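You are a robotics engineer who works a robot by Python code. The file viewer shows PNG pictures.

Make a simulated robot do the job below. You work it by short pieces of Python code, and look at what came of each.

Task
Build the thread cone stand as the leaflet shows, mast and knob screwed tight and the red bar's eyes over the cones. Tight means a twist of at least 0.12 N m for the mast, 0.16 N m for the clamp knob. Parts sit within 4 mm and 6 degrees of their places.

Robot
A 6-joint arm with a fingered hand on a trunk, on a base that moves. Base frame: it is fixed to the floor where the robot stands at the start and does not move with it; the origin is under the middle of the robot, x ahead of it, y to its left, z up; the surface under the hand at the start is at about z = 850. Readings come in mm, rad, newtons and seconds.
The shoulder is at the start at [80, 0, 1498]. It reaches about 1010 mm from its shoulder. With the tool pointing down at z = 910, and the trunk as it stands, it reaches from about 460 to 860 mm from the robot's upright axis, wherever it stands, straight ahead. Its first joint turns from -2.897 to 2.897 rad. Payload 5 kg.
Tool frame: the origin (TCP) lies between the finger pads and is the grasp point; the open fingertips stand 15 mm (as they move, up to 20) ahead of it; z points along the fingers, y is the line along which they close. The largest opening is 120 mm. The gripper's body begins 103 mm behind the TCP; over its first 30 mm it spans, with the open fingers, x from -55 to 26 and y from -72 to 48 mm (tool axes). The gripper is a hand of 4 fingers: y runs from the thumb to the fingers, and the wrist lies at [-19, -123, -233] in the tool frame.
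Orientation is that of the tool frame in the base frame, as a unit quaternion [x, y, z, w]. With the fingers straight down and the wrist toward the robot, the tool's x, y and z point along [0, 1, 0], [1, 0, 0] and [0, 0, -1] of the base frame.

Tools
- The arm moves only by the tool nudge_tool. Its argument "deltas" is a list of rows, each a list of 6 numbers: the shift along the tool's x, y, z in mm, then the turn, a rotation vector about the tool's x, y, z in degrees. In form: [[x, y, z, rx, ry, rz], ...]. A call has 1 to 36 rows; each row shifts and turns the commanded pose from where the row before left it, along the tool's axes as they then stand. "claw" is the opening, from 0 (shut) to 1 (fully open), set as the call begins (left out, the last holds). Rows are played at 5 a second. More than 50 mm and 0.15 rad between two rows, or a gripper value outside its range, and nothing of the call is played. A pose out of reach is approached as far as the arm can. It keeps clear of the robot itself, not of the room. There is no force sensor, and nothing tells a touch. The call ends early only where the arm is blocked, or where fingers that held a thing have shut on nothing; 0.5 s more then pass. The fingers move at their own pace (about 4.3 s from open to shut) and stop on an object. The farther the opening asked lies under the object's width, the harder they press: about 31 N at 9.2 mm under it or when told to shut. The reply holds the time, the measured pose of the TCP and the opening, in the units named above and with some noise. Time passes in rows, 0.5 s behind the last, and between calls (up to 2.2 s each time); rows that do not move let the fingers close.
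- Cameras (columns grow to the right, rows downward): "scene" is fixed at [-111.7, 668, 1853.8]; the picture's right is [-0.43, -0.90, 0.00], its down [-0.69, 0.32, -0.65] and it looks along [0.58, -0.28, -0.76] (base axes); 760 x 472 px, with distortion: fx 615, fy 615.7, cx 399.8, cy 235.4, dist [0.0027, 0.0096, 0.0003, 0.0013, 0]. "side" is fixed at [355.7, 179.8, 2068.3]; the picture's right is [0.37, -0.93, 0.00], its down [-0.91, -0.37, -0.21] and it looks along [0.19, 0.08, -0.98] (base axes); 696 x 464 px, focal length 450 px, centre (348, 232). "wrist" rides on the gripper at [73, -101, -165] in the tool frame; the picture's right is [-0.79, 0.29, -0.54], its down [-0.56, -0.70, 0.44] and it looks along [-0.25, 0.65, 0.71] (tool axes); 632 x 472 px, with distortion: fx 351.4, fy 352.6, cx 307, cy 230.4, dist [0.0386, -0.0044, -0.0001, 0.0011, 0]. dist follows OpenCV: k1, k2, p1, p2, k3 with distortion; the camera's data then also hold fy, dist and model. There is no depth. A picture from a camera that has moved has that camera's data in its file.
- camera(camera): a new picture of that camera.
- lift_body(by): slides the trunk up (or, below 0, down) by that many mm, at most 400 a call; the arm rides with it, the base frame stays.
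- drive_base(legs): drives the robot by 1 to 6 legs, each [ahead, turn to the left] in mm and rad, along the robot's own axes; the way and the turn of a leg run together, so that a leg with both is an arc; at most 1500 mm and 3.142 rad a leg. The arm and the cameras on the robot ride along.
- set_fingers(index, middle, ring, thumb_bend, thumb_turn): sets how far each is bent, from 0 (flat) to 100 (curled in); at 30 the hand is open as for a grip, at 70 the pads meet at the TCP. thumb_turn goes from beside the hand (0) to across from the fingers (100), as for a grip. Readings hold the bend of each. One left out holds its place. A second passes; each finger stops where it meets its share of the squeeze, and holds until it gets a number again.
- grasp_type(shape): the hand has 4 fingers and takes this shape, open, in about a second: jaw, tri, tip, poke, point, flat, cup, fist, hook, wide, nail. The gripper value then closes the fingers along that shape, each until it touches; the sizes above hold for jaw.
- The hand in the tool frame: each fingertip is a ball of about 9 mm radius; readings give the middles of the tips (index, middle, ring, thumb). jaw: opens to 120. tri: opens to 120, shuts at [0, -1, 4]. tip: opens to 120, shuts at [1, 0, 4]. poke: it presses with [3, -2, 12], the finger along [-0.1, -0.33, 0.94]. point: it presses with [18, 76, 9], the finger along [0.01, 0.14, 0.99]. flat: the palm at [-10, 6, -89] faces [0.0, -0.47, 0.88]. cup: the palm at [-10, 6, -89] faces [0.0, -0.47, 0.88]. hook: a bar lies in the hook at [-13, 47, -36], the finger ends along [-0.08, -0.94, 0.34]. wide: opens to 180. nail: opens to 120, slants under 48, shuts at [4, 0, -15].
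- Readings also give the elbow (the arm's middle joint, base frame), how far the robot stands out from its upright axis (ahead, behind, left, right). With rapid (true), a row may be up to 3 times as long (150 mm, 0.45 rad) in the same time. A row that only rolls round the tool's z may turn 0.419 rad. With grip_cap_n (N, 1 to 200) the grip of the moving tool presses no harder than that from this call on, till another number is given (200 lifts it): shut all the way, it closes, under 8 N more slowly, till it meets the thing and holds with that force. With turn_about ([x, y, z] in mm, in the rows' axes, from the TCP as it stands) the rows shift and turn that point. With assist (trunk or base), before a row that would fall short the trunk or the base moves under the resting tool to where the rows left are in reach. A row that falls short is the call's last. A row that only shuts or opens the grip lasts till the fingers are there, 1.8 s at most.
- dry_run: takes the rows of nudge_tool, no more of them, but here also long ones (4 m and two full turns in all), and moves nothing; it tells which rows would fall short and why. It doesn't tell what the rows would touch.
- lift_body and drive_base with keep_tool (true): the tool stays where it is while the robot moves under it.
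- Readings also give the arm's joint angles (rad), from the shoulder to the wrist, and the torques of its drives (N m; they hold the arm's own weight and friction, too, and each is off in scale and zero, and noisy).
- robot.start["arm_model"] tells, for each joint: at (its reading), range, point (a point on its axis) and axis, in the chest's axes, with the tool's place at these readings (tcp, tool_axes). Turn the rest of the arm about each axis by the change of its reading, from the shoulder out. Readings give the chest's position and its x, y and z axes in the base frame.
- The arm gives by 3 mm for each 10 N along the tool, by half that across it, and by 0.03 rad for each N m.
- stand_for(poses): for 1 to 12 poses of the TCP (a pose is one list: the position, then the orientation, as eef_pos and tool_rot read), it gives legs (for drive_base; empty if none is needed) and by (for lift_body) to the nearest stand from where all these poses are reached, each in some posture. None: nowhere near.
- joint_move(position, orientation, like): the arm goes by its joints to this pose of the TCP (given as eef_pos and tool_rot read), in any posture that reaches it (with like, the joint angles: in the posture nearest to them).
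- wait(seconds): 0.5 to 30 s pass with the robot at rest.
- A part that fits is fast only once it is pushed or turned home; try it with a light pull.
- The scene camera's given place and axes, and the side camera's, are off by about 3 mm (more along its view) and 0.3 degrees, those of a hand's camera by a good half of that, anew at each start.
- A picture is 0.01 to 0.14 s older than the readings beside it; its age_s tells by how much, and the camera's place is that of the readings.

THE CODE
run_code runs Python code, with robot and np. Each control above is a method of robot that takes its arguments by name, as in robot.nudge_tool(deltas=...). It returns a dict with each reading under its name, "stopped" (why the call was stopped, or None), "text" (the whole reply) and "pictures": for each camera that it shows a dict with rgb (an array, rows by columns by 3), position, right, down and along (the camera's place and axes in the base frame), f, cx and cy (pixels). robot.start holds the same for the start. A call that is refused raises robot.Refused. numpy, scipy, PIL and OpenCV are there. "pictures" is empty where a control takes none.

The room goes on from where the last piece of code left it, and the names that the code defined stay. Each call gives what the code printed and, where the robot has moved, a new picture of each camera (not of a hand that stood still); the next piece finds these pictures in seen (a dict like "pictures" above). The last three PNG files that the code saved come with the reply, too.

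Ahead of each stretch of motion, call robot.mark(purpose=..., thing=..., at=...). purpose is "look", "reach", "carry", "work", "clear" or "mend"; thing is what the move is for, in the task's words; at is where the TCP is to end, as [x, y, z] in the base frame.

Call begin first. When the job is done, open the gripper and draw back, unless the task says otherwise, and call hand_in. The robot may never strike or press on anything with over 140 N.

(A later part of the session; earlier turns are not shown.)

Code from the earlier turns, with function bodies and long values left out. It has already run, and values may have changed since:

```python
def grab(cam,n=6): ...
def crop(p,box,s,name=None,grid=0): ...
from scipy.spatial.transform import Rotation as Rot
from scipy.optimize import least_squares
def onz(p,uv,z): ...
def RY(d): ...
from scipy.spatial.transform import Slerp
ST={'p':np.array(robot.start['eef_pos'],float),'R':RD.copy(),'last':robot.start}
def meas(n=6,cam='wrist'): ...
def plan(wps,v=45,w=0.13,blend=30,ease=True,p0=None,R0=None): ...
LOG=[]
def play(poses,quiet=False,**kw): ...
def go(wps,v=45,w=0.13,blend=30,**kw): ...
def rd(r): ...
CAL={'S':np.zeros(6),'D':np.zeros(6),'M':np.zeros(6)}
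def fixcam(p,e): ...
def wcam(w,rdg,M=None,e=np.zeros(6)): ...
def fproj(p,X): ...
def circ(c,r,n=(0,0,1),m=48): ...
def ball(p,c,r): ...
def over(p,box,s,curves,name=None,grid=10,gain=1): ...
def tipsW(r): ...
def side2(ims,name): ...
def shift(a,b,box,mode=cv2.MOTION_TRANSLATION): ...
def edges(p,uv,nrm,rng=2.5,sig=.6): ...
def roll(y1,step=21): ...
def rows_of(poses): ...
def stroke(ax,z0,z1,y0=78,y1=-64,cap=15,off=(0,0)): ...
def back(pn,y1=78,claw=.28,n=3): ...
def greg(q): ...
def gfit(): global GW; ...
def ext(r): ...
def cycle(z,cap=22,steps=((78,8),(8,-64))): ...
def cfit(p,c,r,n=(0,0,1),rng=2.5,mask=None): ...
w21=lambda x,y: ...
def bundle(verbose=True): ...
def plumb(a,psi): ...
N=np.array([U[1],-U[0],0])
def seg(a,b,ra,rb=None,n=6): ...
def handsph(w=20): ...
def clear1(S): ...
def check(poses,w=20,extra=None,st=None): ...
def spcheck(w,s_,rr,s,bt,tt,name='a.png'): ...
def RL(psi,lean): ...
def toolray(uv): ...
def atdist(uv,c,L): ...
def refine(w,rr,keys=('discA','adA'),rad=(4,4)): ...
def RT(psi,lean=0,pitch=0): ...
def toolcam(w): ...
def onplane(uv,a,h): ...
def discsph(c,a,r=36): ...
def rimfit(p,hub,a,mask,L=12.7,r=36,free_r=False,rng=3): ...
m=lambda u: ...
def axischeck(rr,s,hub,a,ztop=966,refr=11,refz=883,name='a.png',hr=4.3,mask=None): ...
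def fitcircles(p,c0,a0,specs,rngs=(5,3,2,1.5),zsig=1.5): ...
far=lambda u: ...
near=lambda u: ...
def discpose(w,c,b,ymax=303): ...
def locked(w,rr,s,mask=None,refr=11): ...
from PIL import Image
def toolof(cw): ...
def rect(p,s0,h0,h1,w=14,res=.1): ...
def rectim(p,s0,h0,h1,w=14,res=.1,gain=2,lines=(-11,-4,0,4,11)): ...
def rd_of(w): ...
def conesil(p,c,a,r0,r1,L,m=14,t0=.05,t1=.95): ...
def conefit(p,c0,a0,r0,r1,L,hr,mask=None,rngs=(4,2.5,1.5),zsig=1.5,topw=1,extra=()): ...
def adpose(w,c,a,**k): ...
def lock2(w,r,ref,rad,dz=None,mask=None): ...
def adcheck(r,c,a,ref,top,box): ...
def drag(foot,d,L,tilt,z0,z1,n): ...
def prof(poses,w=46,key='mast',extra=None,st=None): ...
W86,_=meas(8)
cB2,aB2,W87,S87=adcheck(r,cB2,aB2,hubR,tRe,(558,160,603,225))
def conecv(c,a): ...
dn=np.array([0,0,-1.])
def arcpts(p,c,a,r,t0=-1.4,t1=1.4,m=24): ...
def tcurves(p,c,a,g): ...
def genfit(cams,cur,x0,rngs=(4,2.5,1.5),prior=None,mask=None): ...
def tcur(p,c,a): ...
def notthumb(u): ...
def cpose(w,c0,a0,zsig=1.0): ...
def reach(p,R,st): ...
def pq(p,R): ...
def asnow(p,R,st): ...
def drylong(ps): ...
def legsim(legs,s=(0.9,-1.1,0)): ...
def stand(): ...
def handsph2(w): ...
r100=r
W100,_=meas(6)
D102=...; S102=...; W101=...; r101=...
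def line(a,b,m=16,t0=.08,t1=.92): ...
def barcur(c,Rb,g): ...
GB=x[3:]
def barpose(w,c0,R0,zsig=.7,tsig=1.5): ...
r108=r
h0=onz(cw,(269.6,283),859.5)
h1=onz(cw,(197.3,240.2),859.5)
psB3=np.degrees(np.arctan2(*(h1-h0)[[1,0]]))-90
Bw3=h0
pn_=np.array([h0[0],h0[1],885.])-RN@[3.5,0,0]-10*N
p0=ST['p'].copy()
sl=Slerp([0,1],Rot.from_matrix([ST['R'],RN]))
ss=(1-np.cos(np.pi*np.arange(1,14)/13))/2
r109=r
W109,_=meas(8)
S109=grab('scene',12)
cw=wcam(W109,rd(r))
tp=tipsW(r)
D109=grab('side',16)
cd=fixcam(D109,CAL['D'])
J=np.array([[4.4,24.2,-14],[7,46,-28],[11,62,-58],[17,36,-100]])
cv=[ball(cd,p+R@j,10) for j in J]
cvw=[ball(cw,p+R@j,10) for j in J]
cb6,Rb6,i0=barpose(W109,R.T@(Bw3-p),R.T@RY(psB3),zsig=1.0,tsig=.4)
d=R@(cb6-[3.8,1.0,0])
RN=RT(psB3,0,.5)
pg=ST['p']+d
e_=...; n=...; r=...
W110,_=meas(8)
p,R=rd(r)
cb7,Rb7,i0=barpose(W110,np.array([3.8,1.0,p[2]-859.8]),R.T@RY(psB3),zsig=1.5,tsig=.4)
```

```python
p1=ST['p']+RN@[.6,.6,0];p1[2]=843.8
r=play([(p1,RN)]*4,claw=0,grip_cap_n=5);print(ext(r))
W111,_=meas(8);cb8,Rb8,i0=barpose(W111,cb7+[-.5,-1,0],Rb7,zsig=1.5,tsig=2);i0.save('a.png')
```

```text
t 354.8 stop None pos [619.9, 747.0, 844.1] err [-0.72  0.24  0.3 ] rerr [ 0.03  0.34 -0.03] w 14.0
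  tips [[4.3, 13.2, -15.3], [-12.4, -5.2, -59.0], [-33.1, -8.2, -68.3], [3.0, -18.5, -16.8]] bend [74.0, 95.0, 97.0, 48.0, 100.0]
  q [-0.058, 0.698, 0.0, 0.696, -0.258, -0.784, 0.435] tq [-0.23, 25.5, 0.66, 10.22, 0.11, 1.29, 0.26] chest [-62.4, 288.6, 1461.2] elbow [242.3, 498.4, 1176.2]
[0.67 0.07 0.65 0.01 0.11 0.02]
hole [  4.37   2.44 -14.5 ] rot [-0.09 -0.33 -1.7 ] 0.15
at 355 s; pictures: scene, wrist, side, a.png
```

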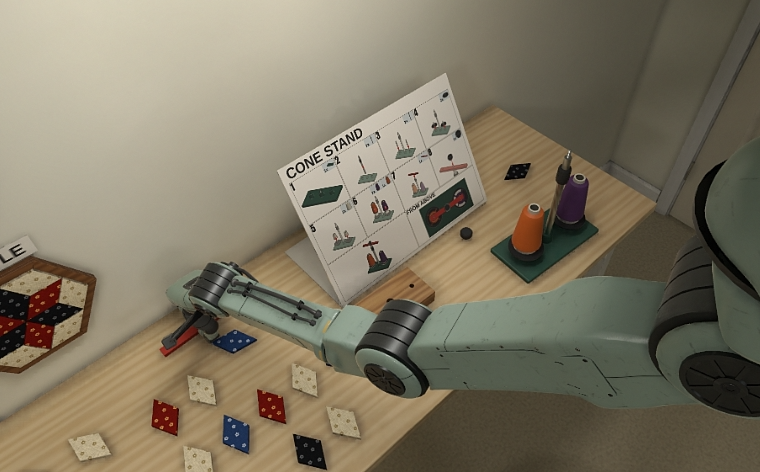

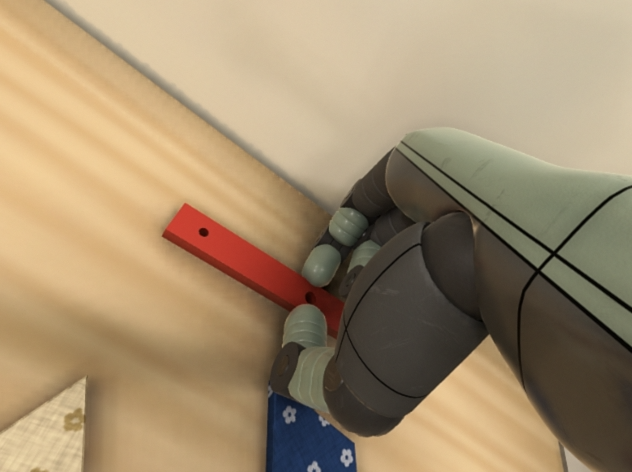

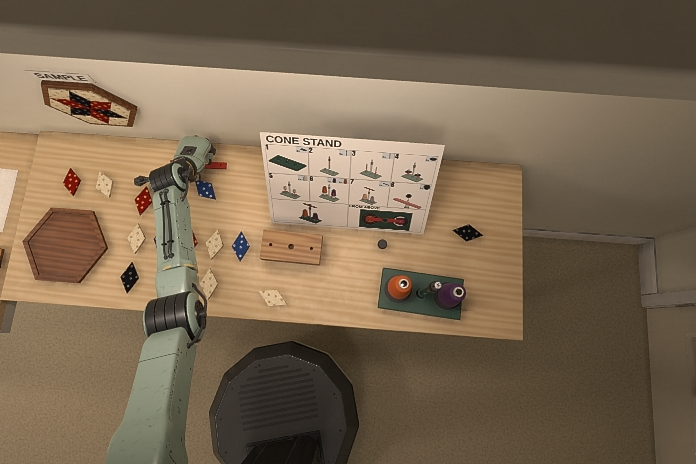

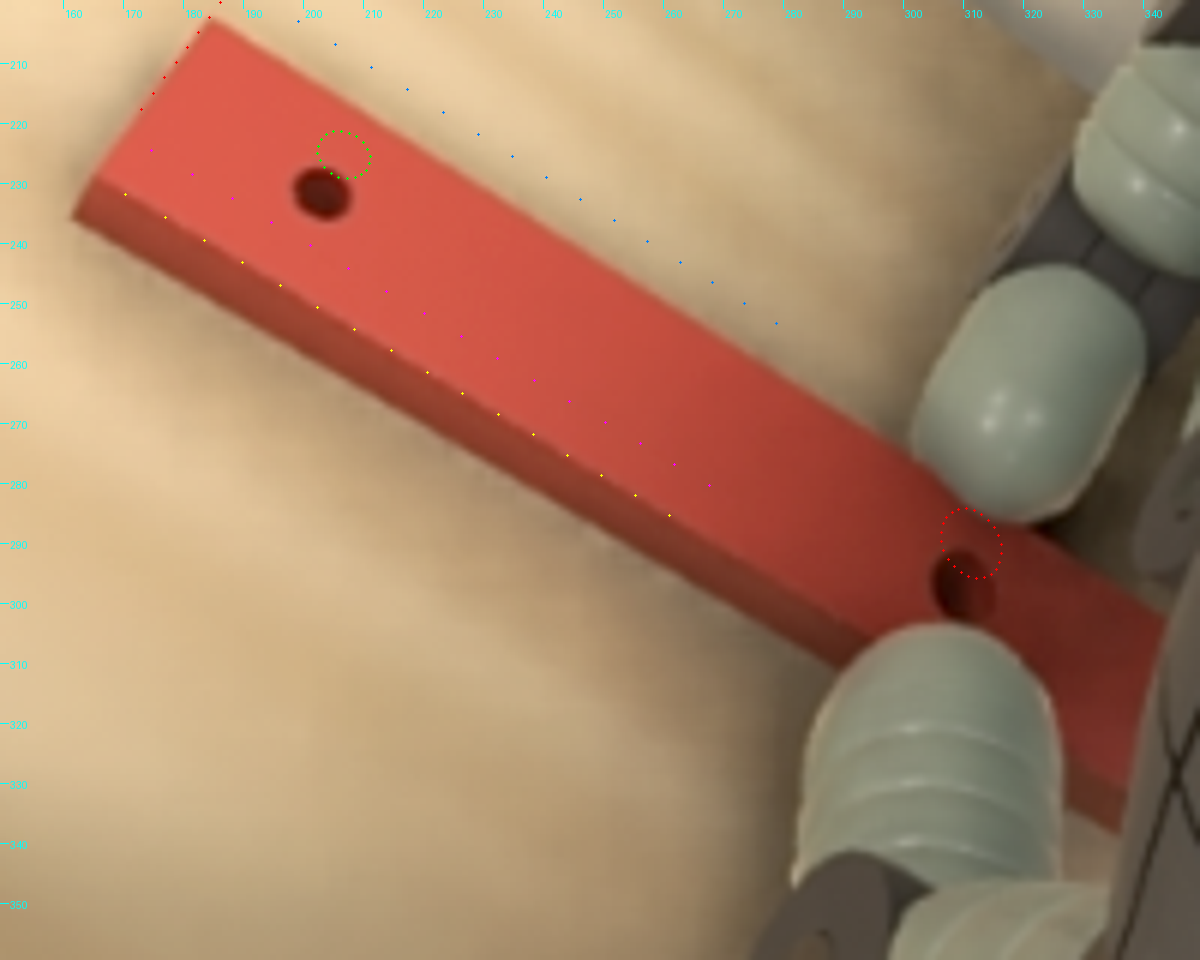

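```python
from scipy import ndimage
def holes(w,box=(150,150,345,340)):
    I=w['rgb'].astype(float);red=(I[...,0]>1.9*I[...,1])&(I[...,0]>1.9*I[...,2])
    g=ndimage.gaussian_filter(I[...,0],2.2);bg=ndimage.median_filter(I[...,0],size=21);rr=ndimage.uniform_filter(red.astype(float),15)
    s=np.where(rr>.7,g/(bg+1),9);s[:box[1]]=9;s[box[3]:]=9;s[:,:box[0]]=9;s[:,box[2]:]=9
    out=[]
    for a,b in((270,345),(150,250)):
        t=s[:,a:b];v,u=np.unravel_index(t.argmin(),t.shape);out.append((u+a,v))
    return out
def barpose2(w,z0,z1=None,**k):
    h=holes(w);ez=np.array([0,0,1.]);a=onplane(h[0],ez,z0);b=onplane(h[1],ez,z0 if z1 is None else z1)
    o_,v_=toolray(h[1]);B_=(o_-a)@v_;t=-B_+np.sqrt(max(B_*B_-((o_-a)@(o_-a)-GB[3]**2),0));b2_=o_+t*v_
    print('holes',h,'span',np.linalg.norm(b-a).round(1),'eye by length',b2_)
    ex_=(b-a)/np.linalg.norm(b-a);ey_=np.cross(ez,ex_);ey_/=np.linalg.norm(ey_)
    c,Rb,_=barpose(w,a,np.c_[ex_,ey_,np.cross(ex_,ey_)],**k)
    return c,Rb,over(toolcam(w),(140,170,360,360),5.5,barcur(c,Rb,GB),gain=1.3)
cb8,Rb8,i0=barpose2(W111,-14.7,zsig=1,tsig=.5)
robot.mark(purpose='carry',thing='red bar',at=[513,35,1088])
p0=ST['p'].copy()
r=play([(p0+[0,0,z],RN) for z in (5,13,21,29)]);print(ext(r))
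W112,_=meas(8);S112=grab('scene',12);cb9,Rb9,i1=barpose2(W112,cb8[2],zsig=1,tsig=3)
side2([i1,crop(S112,(140,240,260,370),7)],'a.png')
```

```text
holes [(np.int64(308), np.int64(298)), (np.int64(203), np.int64(232))] span 63.9 eye by length [68.5   2.32 -4.45]
hole [  4.09  -2.7  -15.45] rot [-0.04 -0.05 -1.69] 0.1
t 356.1 stop None pos [620.8, 746.0, 872.0] err [ 0.18 -0.76 -0.8 ] rerr [ 0.03  0.34 -0.03] w 10.9
  tips [[5.0, 13.3, -14.6], [-11.6, -3.7, -67.0], [-32.8, -6.5, -76.3], [3.4, -17.5, -16.0]] bend [74.0, 99.0, 100.0, 48.0, 100.0]
  q [-0.059, 0.667, 0.0, 0.836, -0.236, -0.888, 0.4] tq [0.03, 26.95, 0.64, 11.19, 0.09, 1.3, 0.28] chest [-62.3, 288.5, 1461.2] elbow [234.9, 493.6, 1164.3]
[ 1.5   0.87 -2.09  0.    0.03  0.03]
holes [(np.int64(306), np.int64(297)), (np.int64(203), np.int64(230))] span 62.8 eye by length [68.99  5.27 -1.48]
hole [  4.57  -2.7  -14.  ] rot [-2.3  -0.18 -0.27] 0.12
at 356 s; pictures: scene, wrist, side
```

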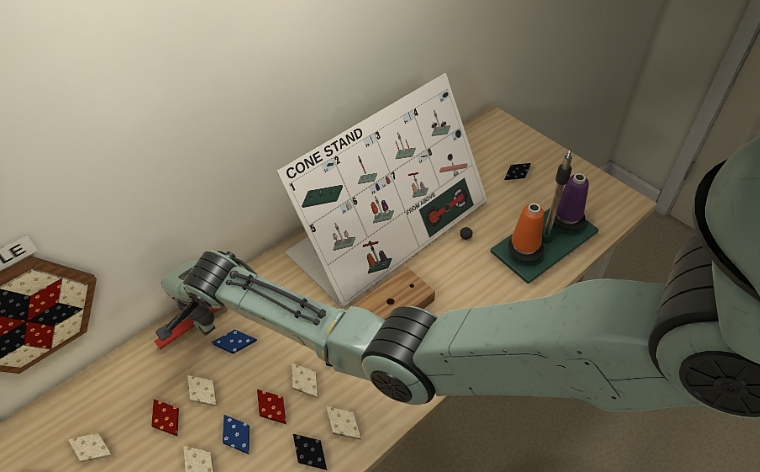

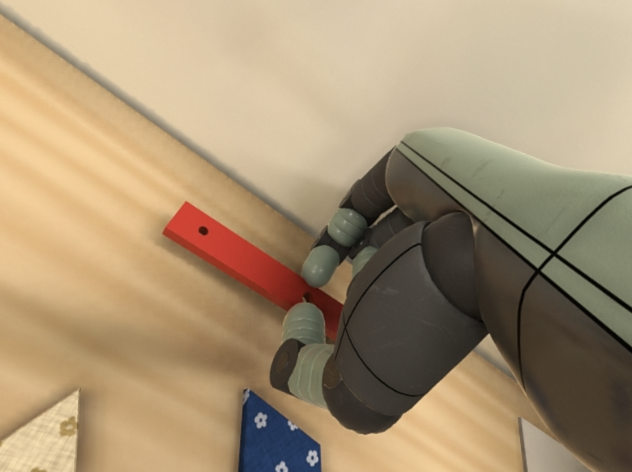

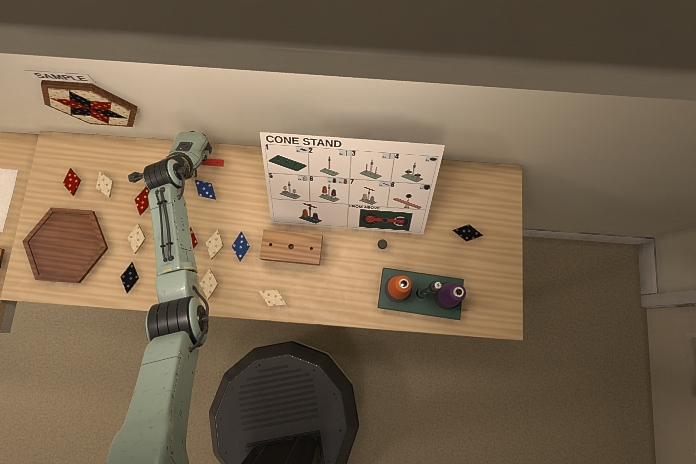

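```python
i1.save('c.png');side2([over(toolcam(W111),(270,240,350,340),9,barcur(cb8,Rb8,GB),gain=1.6),over(toolcam(W112),(270,240,350,340),9,barcur(cb9,Rb9,GB),gain=1.6)],'d.png')
```

```text
at 356 s; pictures: c.png, d.png
```

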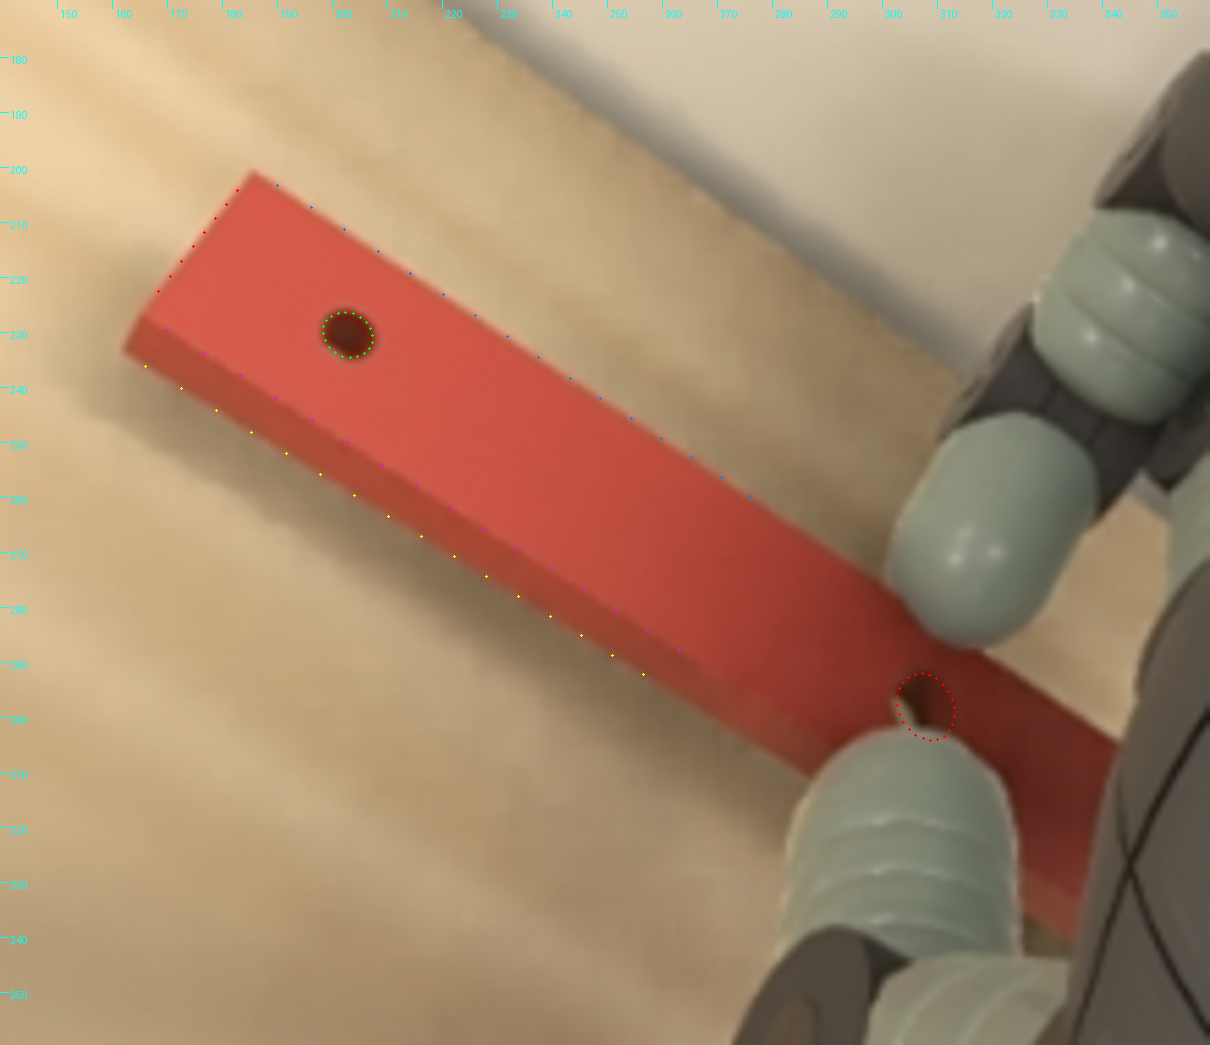

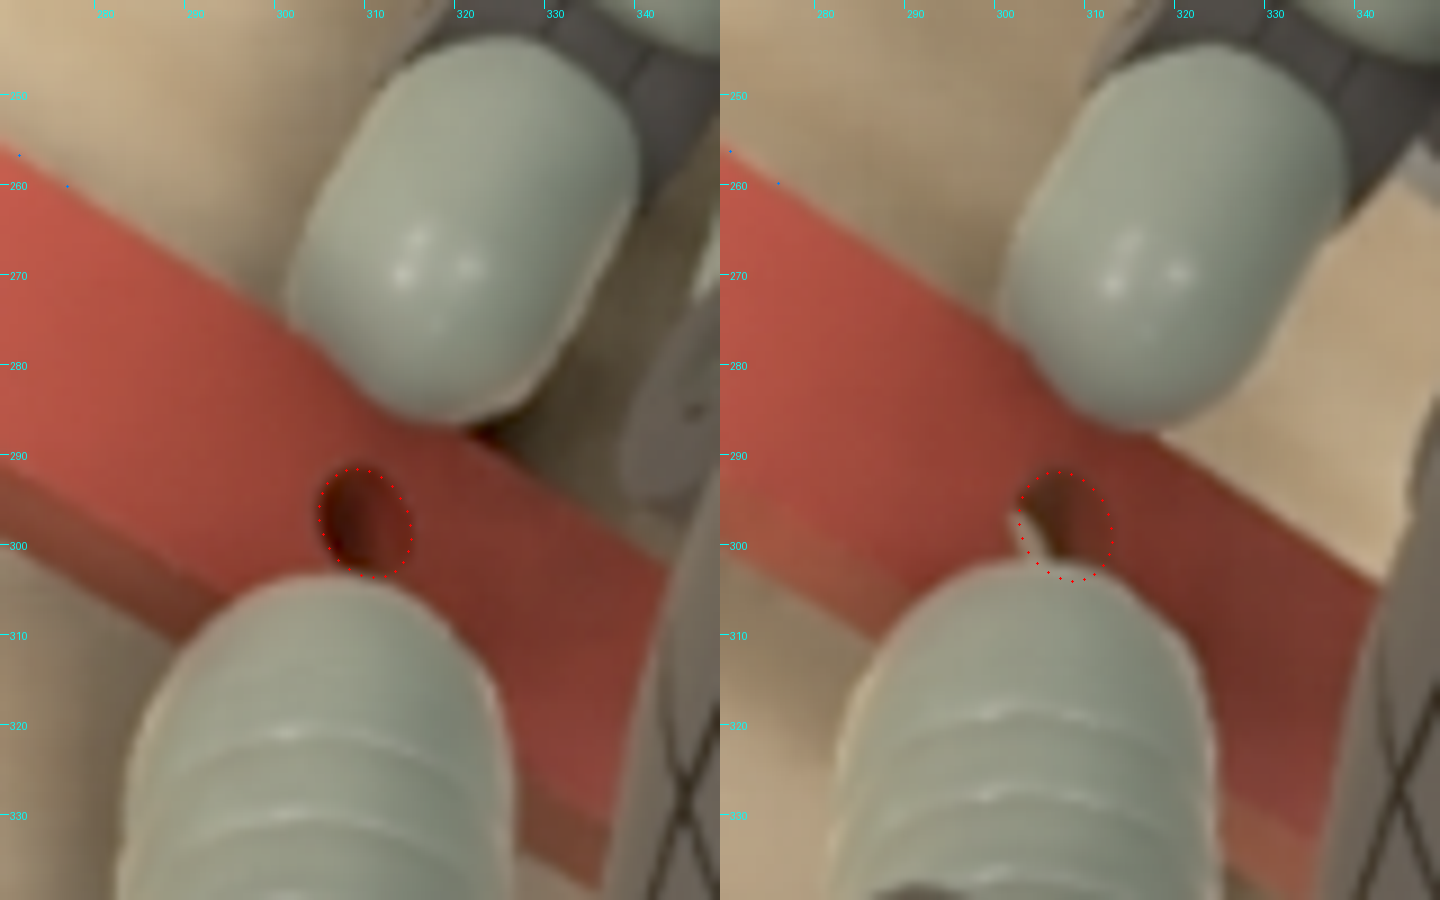

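```python
p0=ST['p'].copy()
r=go([(np.array([548,672,884.]),RN)],v=22);print(ext(r))
W113,_=meas(8);cb10,Rb10,i1=barpose(W113,cb9,Rb9,zsig=1,tsig=3)
print(shift(W112,W113,(192,220,215,242)),shift(W112,W113,(298,288,316,302)))
side2([over(toolcam(W112),(270,240,350,340),9,barcur(cb9,Rb9,GB),gain=1.6),over(toolcam(W113),(270,240,350,340),9,barcur(cb9,Rb9,GB),gain=1.6)],'d.png')
```

```text
t 357.9 stop None pos [547.4, 672.1, 882.8] err [-0.6  0.1 -1.2] rerr [0.24 0.05 0.13] w 10.9
  tips [[5.0, 13.3, -14.6], [-11.6, -3.7, -67.0], [-32.8, -6.5, -76.3], [2.7, -18.2, -15.9]] bend [74.0, 99.0, 100.0, 48.0, 100.0]
  q [-0.023, 0.344, 0.0, 1.41, -0.18, -1.122, 0.298] tq [0.22, 21.12, 0.72, 10.79, 0.2, 1.35, 0.24] chest [-62.2, 289.1, 1463.6] elbow [151.6, 428.5, 1093.1]
[-0.03  0.06 -0.33  0.04 -0.12 -0.05]
hole [  4.56  -2.61 -13.95] rot [-2.98  0.07 -0.27] 0.16
(0.921, array([ 0.21, -0.32], dtype=float32), 0.0) (0.917, array([0.3 , 0.33], dtype=float32), 0.0)
at 358 s; pictures: scene, wrist, side, d.png
```

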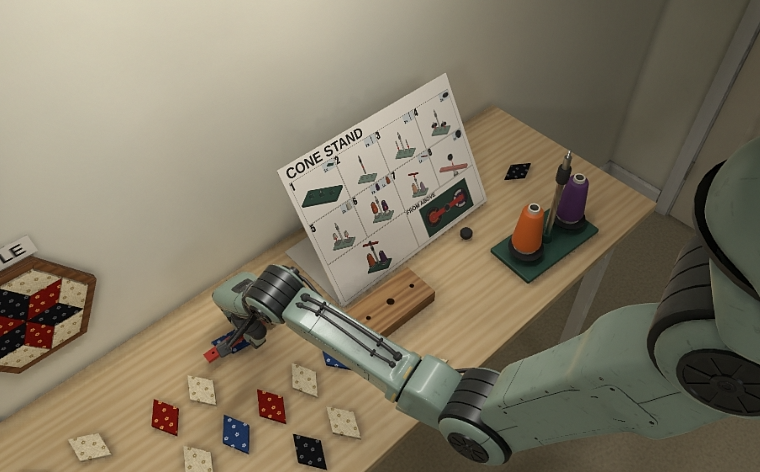

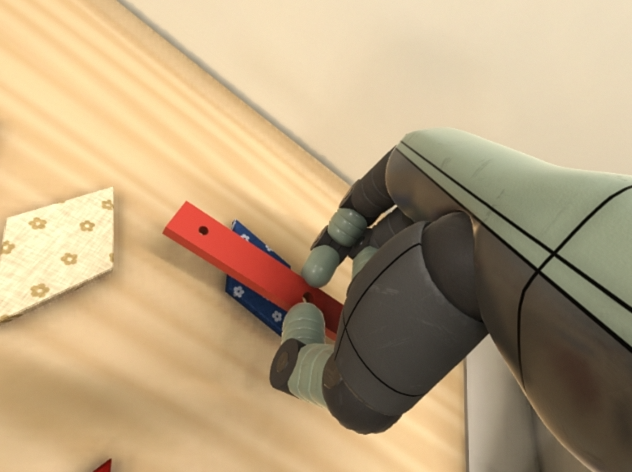

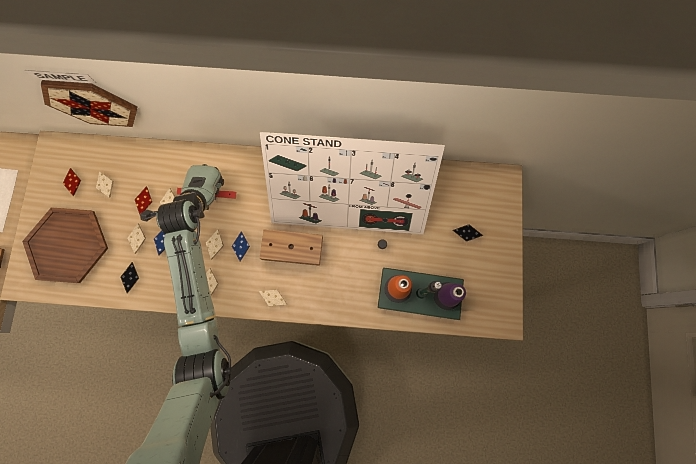

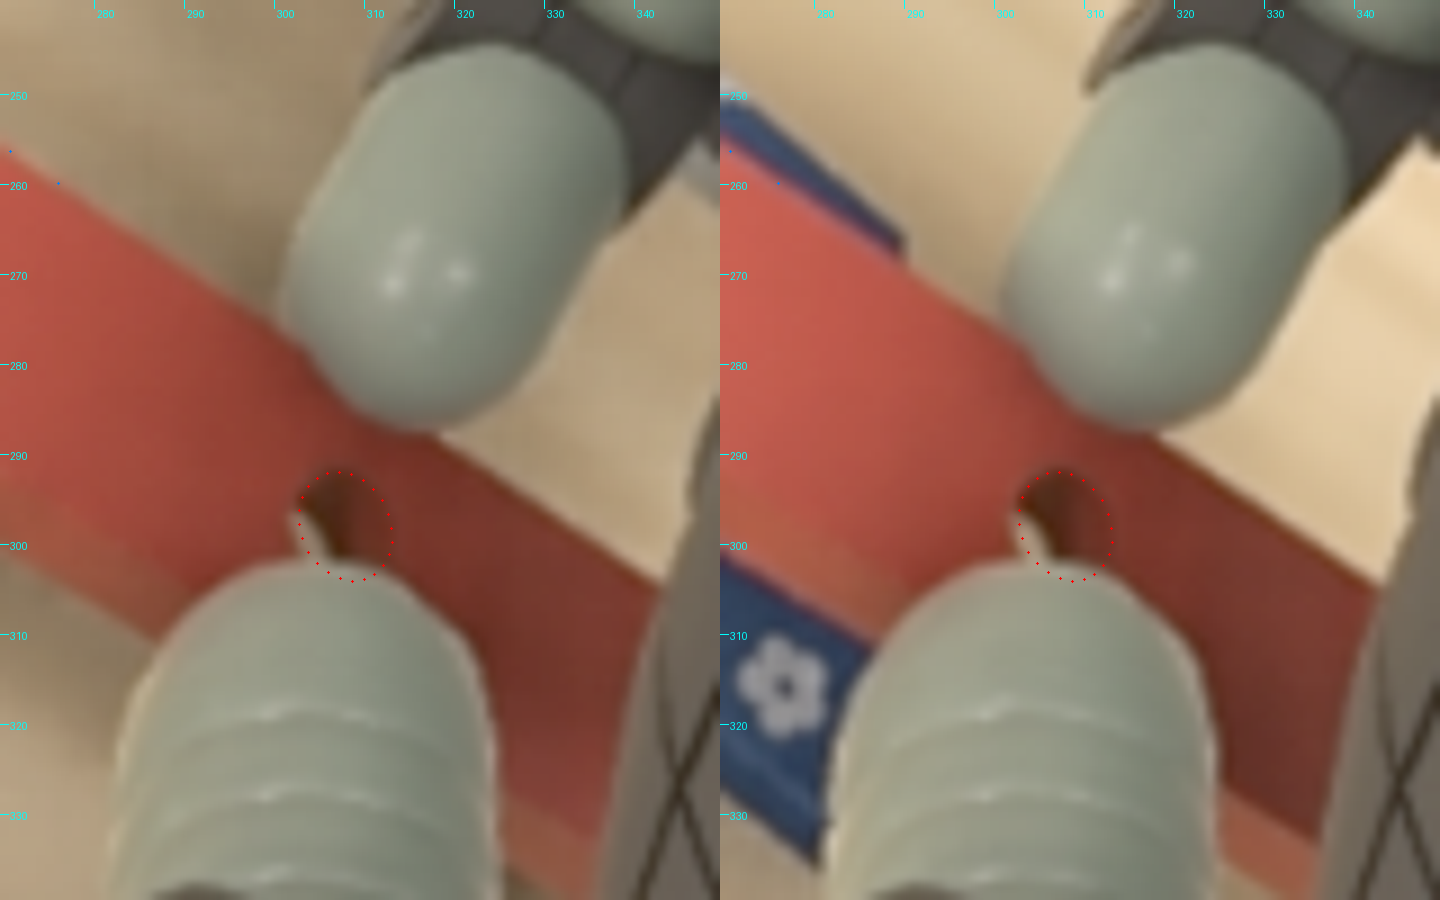

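```python
stud=np.array([512.7,37.9,1111.])
fb=cb10+7.7*Rb10[:,2];Rq=RY(15.6)@Rot.from_rotvec(np.radians([2.0,0,.3])).as_matrix();pH=stud+[0,0,17]-Rq@fb
ex=seg(cb10-72*Rb10[:,0]+4*Rb10[:,2],cb10+72*Rb10[:,0]+4*Rb10[:,2],11,11,16)
wps=[(np.array([480,560,960.]),RT(17,0,1)),(np.array([490,240,1122.]),Rq),(pH+[-8,50,6],Rq),(pH,Rq)]
P=plan(wps,v=32,blend=60)+[(pH,Rq)]
hs0=handsph
def handsph(w=20):
    H=hs0(w).copy()
    if ST['last'].get('shape')=='nail':
        m=H[:,2]>-16;H[m,2]=-16;H=np.vstack([H,[[9,55,-46,11],[3,-45,-22,13]]])
    return H
check(P,w=14,extra=ex);o=prof(P,14,extra=ex);o2=prof(P,14,'leaflet',extra=ex)
t=robot.dry_run(deltas=rows_of(P))['text'];print(t[:100])
if t.startswith('every') and o2.min()>=25:
    r=play(P);print(ext(r));r114=r
    W114,_=meas(8);S114=grab('scene',24);D114=grab('side',16)
    cb11,Rb11,i1=barpose(W114,cb10,Rb10,zsig=1,tsig=3)
    cw=wcam(W114,rd(r));cs=fixcam(S114,CAL['S']);cd=fixcam(D114,CAL['D']);p,R=toolof(cw);print('hole underside - stud',p+R@(cb11+7.7*Rb11[:,2])-stud)
    def barbox(c,Rb):
        ex_,ey_,ez_=Rb.T;L,w=GB[0],GB[1];K=[c+a*L*ex_+b*w*ey_ for a,b in((1,1),(1,-1),(-1,-1),(-1,1),(1,1))]
        return [np.vstack([line(K[i],K[i+1],40 if i%2 else 6,0,1) for i in range(4)]),np.vstack([circ(c+s*GB[3]*ex_,2.2 if s else 3.27,ez_,16) for s in(-1,0,1)]),line(K[1]+7.7*ez_,K[2]+7.7*ez_,40,0,1)]
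    cv=barbox(p+R@cb11,R@Rb11)+[circ(stud,2.5),circ(stud-[0,0,18],7)]
    over(cw,(230,255,350,375),9,cv,gain=1.5,name='e.png');side2([over(cs,(515,100,625,185),8,cv,gain=1.6),over(cd,(390,255,490,320),9,cv,gain=1.5)],'f.png')
```

```text
n 26 ik 0.0 [ 1.27  0.6   0.    1.74  0.53 -1.92 -0.68] {'mast': (9.7, 24), 'coneL': (120.8, 25), 'coneR': (120.6, 24), 'leaflet': (57.9, 3), 'wall': (101.2, 0)}
mast [(507, 446), (493, 443), (475, 438), (459, 433), (443, 426), (424, 416), (401, 403), (372, 386), (343, 368), (315, 349), (287, 331), (260, 315), (232, 300), (205, 287), (179, 275), (155, 263), (129, 251), (102, 239), (73, 226), (44, 215), (21, 205), (15, 198), (13, 192), (10, 188), (9, 187), (9, 187)]
leaflet [(91, 193), (74, 202), (60, 216), (57, 233), (66, 249), (75, 264), (83, 276), (85, 288), (92, 301), (105, 314), (118, 327), (131, 340), (145, 353), (158, 366), (171, 378), (184, 391), (195, 402), (204, 411), (211, 414), (217, 418), (223, 422), (228, 427), (232, 433), (233, 438), (234, 440), (234, 440)]
every row is in reach
fingertips at the last pose, as now bent (base frame): [[528.0, 43.0, 1134.0],
t 363.4 stop None pos [515.0, 33.8, 1120.8] err [-0.82 -0.22 -0.87] rerr [ 0.18  0.07 -0.03] w 9.6
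  tips [[5.0, 13.3, -14.6], [-11.8, -3.1, -67.8], [-32.8, -6.5, -76.3], [2.8, -18.6, -16.1]] bend [74.0, 100.0, 100.0, 48.0, 100.0]
  q [1.271, 0.604, 0.0, 1.742, 0.531, -1.923, -0.679] tq [-0.54, 23.02, 0.62, 8.79, 1.05, 1.13, 0.26] chest [-62.3, 288.6, 1463.6] elbow [204.0, 158.3, 1148.1]
[-0.6  -0.47  0.2   0.17  0.    0.08]
hole [  4.52  -2.74 -12.02] rot [-3.75  3.59 -0.99] 0.25
hole underside - stud [-1.03  0.16 14.24]
at 363 s; pictures: scene, wrist, side, e.png, f.png
```

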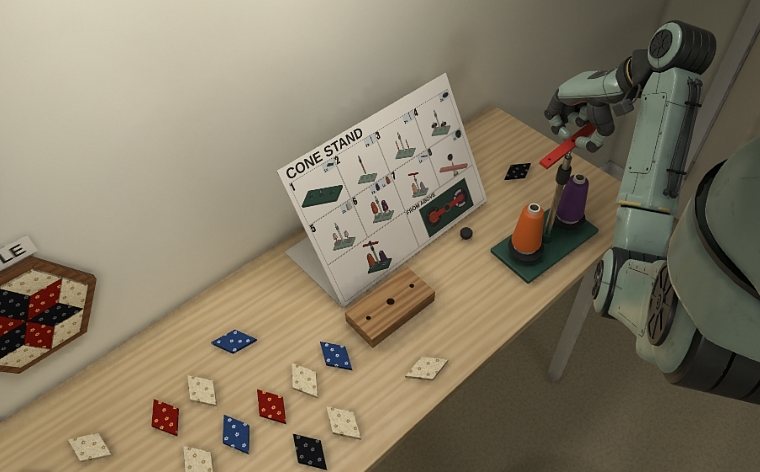

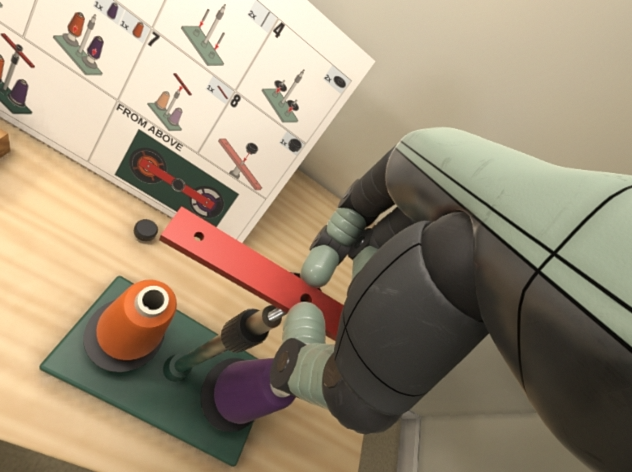

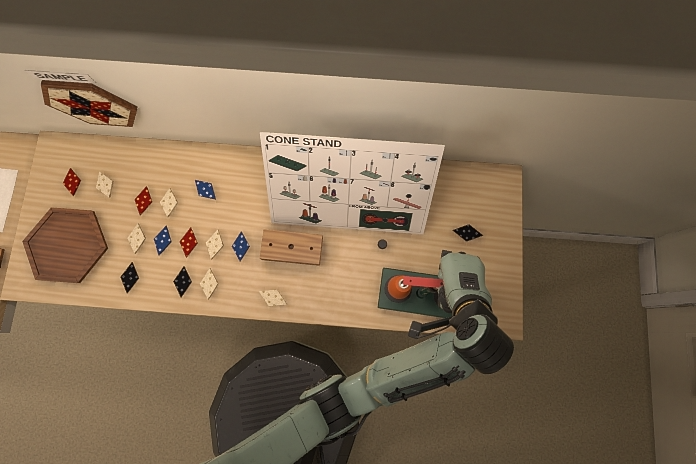

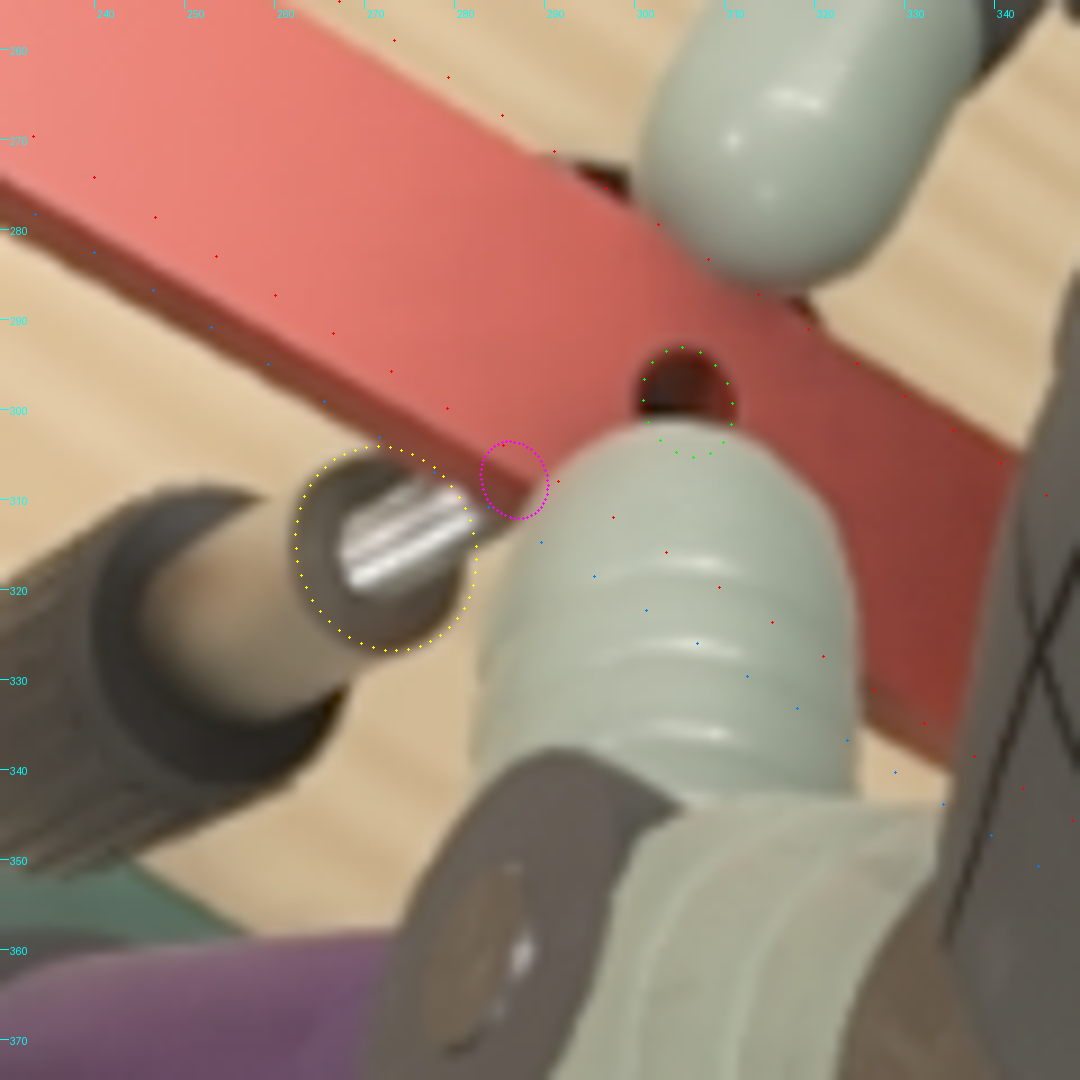

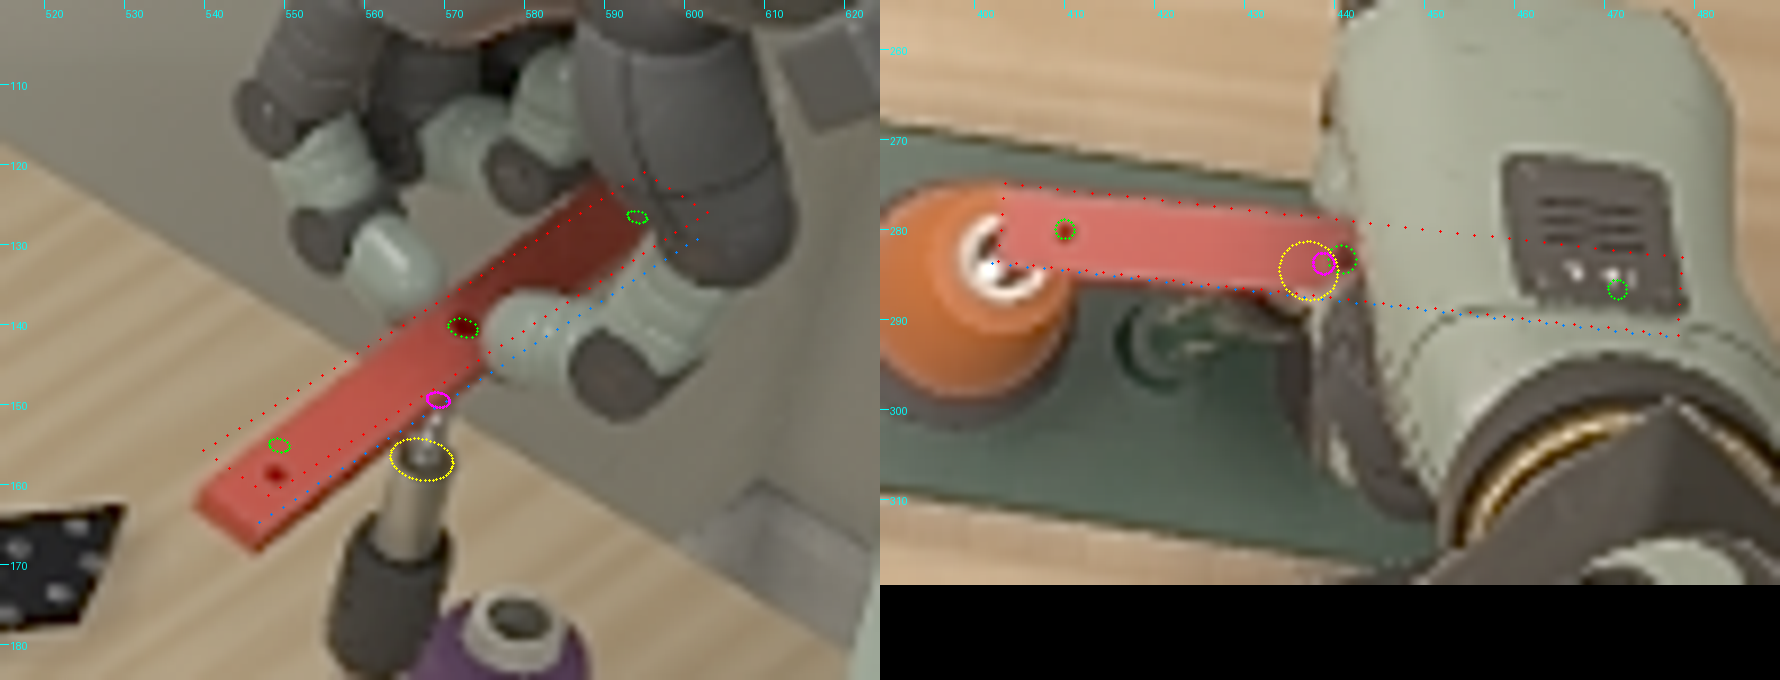

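```python
c100=wcam(W100,rd(r100));c87=wcam(W87,rd(rd_of(W87)[0]));c101=wcam(W101,rd(r101));c86=wcam(W86,rd(rd_of(W86)[0]))
sh=np.array([512.7,37.9,1093.])
side2([rectim(c,sh,-30,28,14,.07,1.4,(-7,-3,0,3,7)) for c in (c100,c87,c101,cs,cw)],'a.png')
```

```text
left of the strip is + [ 0.07  1.   -0.  ]
left of the strip is + [-0.51  0.86  0.  ]
left of the strip is + [ 0.02  1.   -0.  ]
left of the strip is + [ 0.71  0.7  -0.  ]
left of the strip is + [ 0.35  0.94 -0.  ]
at 363 s; pictures: none, as the robot has not moved
```

View /tmp/a.png

```text
The path /tmp/a.png does not exist. Please provide a valid path.
```

```python
import os;print(os.getcwd())
side2([rectim(c,sh,-30,28,13,.075,1.4,(-7,-3,0,3,7)) for c in (c100,c87,c101,cs,cw)],'g.png')
```

```text
/workdir/runs/start0
left of the strip is + [ 0.07  1.   -0.  ]
left of the strip is + [-0.51  0.86  0.  ]
left of the strip is + [ 0.02  1.   -0.  ]
left of the strip is + [ 0.71  0.7  -0.  ]
left of the strip is + [ 0.35  0.94 -0.  ]
at 363 s; pictures: g.png
```

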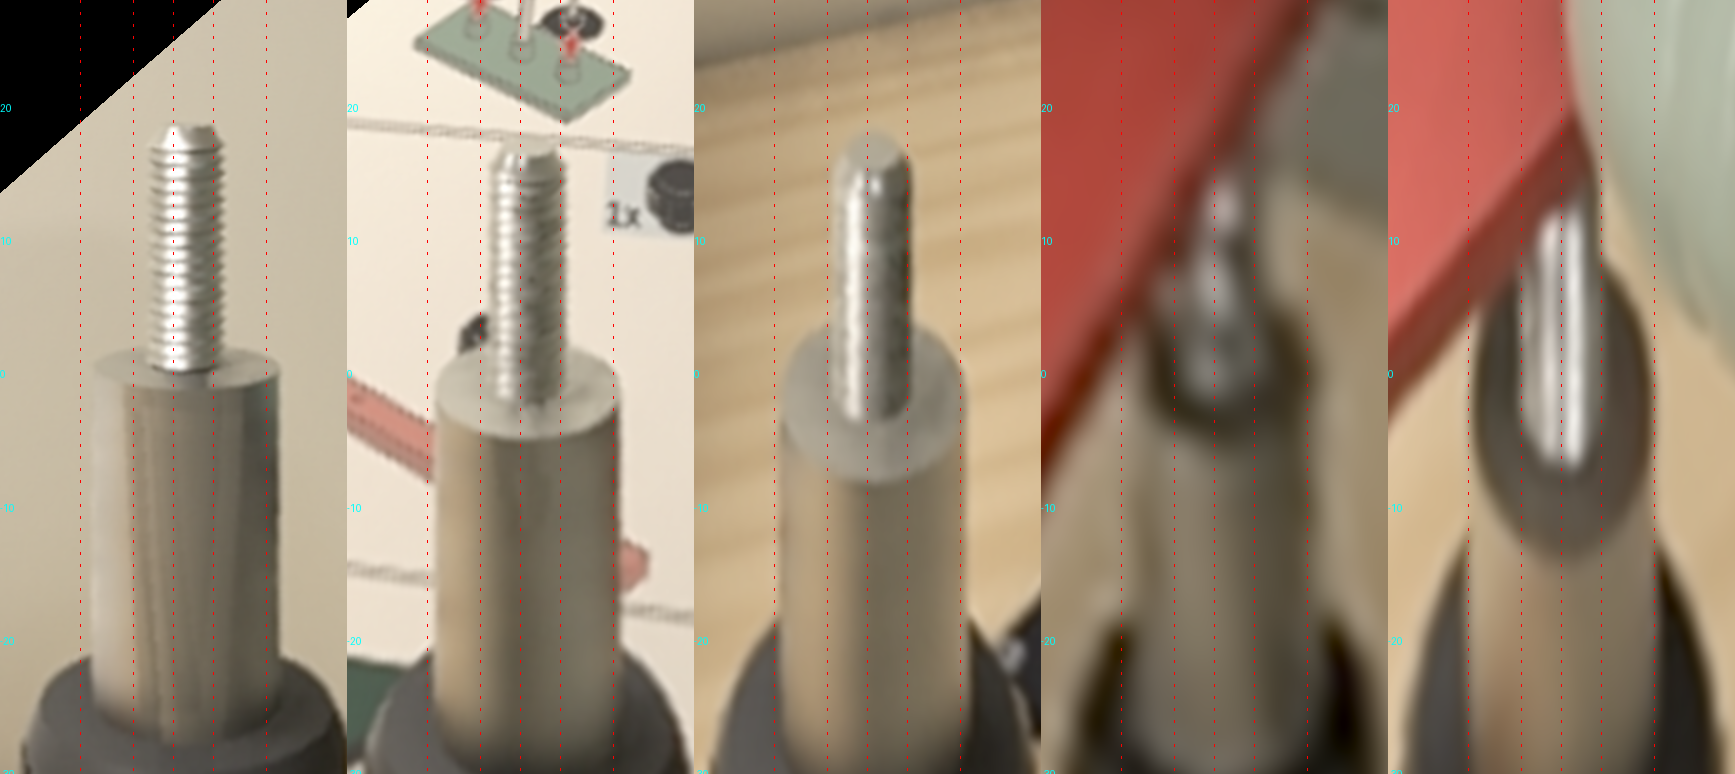

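```python
def multifit(items,x0,rngs=(3,2,1.5,1.2),prior=None):
    """items: (camera(x), curves(p,x), mask, weight, range scale)"""
    x=np.array(x0,float)
    for rg in rngs:
        E=[]
        for cam,cur,mask,wt,rs in items:
            p=cam(x)
            for X in cur(p,x):
                u=fproj(p,X);t=np.gradient(u,axis=0);nr=np.c_[t[:,1],-t[:,0]];nr/=np.linalg.norm(nr,axis=1)[:,None]
                e,st=edges(p,u,nr,max(1.,rg*rs));ok=st>.3
                if mask is not None: ok&=mask(u)
                E.append((e,nr,ok,wt))
        def fun(x):
            U_=[]
            for cam,cur,mask,wt,rs in items:
                p=cam(x);U_+=[fproj(p,X) for X in cur(p,x)]
            return np.concatenate([wt*((u-e)*nr).sum(1)[ok] for u,(e,nr,ok,wt) in zip(U_,E)]+([prior(x)] if prior else []))
        s=least_squares(fun,x,loss='soft_l1',f_scale=.25);x=s.x
    return x,float(np.median(np.abs(s.fun)))
def mastcur(p,s,top=True):
    a,b=conesil(p,s,dn,7,7,22,8,.15,.75);c,d=conesil(p,s+25.5*dn,dn,12,12,31,8,.15,.85)
    return ([circ(s,7,dn,30)] if top else [])+[a,b,c,d]
cs2=fixcam(S102,CAL['S']);cd2=fixcam(D102,CAL['D'])
x,e=multifit([(lambda x:cs2,lambda p,x:mastcur(p,x),None,1,.5),(lambda x:cd2,lambda p,x:[circ(x,7.3,dn,40)],None,1,.5)],sh);print(x,e);shF=x
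def moved(c,d):
    c=dict(c);c['position']=c['position']+d;return c
def barfar(c,Rb):
    ex_,ey_,ez_=Rb.T;L,w,t,d,r0,r1=GB
    return [circ(c,r0,ez_,16),circ(c+d*ex_,r1+.2,ez_,12),line(c+w*ey_+15*ex_,c+w*ey_+78*ex_),line(c-w*ey_+t*ez_+20*ex_,c-w*ey_+t*ez_+78*ex_)]
def barjoint(W,S,D,r,c0,R0_):
    cw=wcam(W,rd(r));cs=fixcam(S,CAL['S']);cd=fixcam(D,CAL['D']);p,R=toolof(cw)
    f=cfit(cw,shF,7,rng=2.5,mask=lambda u:u[:,1]>fproj(cw,shF)[0,1]-3);d0=np.zeros(3)
    bp=lambda x:(p+x[6:9]+R@(c0+x[:3]),R@R0_@Rot.from_rotvec(np.radians(x[3:6])).as_matrix())
    def below(u):
        c,Rb=bp(np.zeros(9));a,b=fproj(cw,np.array([c-9*Rb[:,1]+7.7*Rb[:,2]+s*Rb[:,0] for s in(0,60)]));n_=np.array([-(a-b)[1],(a-b)[0]]);n_/=np.linalg.norm(n_)
        return ((u-a)@n_>3)&(u[:,0]<279)
    it=[(lambda x:moved(cw,x[6:9]),lambda p_,x:barcur(*bp(x),GB),lambda u:~((u[:,1]>300)&(u[:,0]>285)),1,1),
        (lambda x:moved(cw,x[6:9]),lambda p_,x:mastcur(p_,shF),below,1,1),
        (lambda x:cs,lambda p_,x:barfar(*bp(x)),None,1,.5),(lambda x:cd,lambda p_,x:barfar(*bp(x)),None,1,.5)]
    x,e=multifit(it,np.zeros(9),prior=lambda x:x[6:9]/4)
    c,Rb=bp(x);print('tcp corr',x[6:9],'res',round(e,2),'underside hole - mast',c+7.7*Rb[:,2]-shF,'down',Rb[:,2],'azimuth',np.degrees(np.arctan2(Rb[1,0],Rb[0,0]))-90)
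    ct,Rt=c0+x[:3],R.T@Rb;print('in tool',ct,np.degrees(Rot.from_matrix(Rt).as_rotvec()))
    cv=barbox(c,Rb)
    side2([over(moved(cw,x[6:9]),(150,195,350,360),4.5,cv+mastcur(cw,shF),gain=1.4),over(cs,(525,115,610,195),9,cv+mastcur(cs,shF),gain=1.6),over(cd,(395,265,450,300),7,cv,gain=1.5)],f'j{len(LOG)}.png')
    return ct,Rt,c,Rb
Rg=Rot.from_rotvec(np.radians([-5,-5,-.5])).as_matrix()
ct,Rt,cB_,RB_=barjoint(W114,S114,D114,r114,np.array([5.2,-2.9,-12.8]),Rg)
```

```text
[ 512.54   36.99 1092.92] 0.10342720874939604
tcp corr [ 1.15 -1.43 -1.94] res 0.2 underside hole - mast [ 0.52 -0.85 31.13] down [ 0.13 -0.01 -0.99] azimuth 16.192509250700596
in tool [  4.83  -3.39 -12.7 ] [-9.15 -2.74 -1.01]
at 363 s; pictures: none, as the robot has not moved
```

```python
fn=f'j{len(LOG)}.png';im=Image.open(fn);print(fn,im.size)
def side2(ims,name):
    im=Image.new('RGB',(sum(i.width for i in ims),max(i.height for i in ims)));x=0
    for i in ims: im.paste(i,(x,0));x+=i.width
    if im.width>1980: im=im.resize((1980,int(im.height*1980/im.width)),Image.LANCZOS)
    im.save(name)
side2([im],'a.png')
```

```text
j175.png (2050, 742)
at 363 s; pictures: a.png
```

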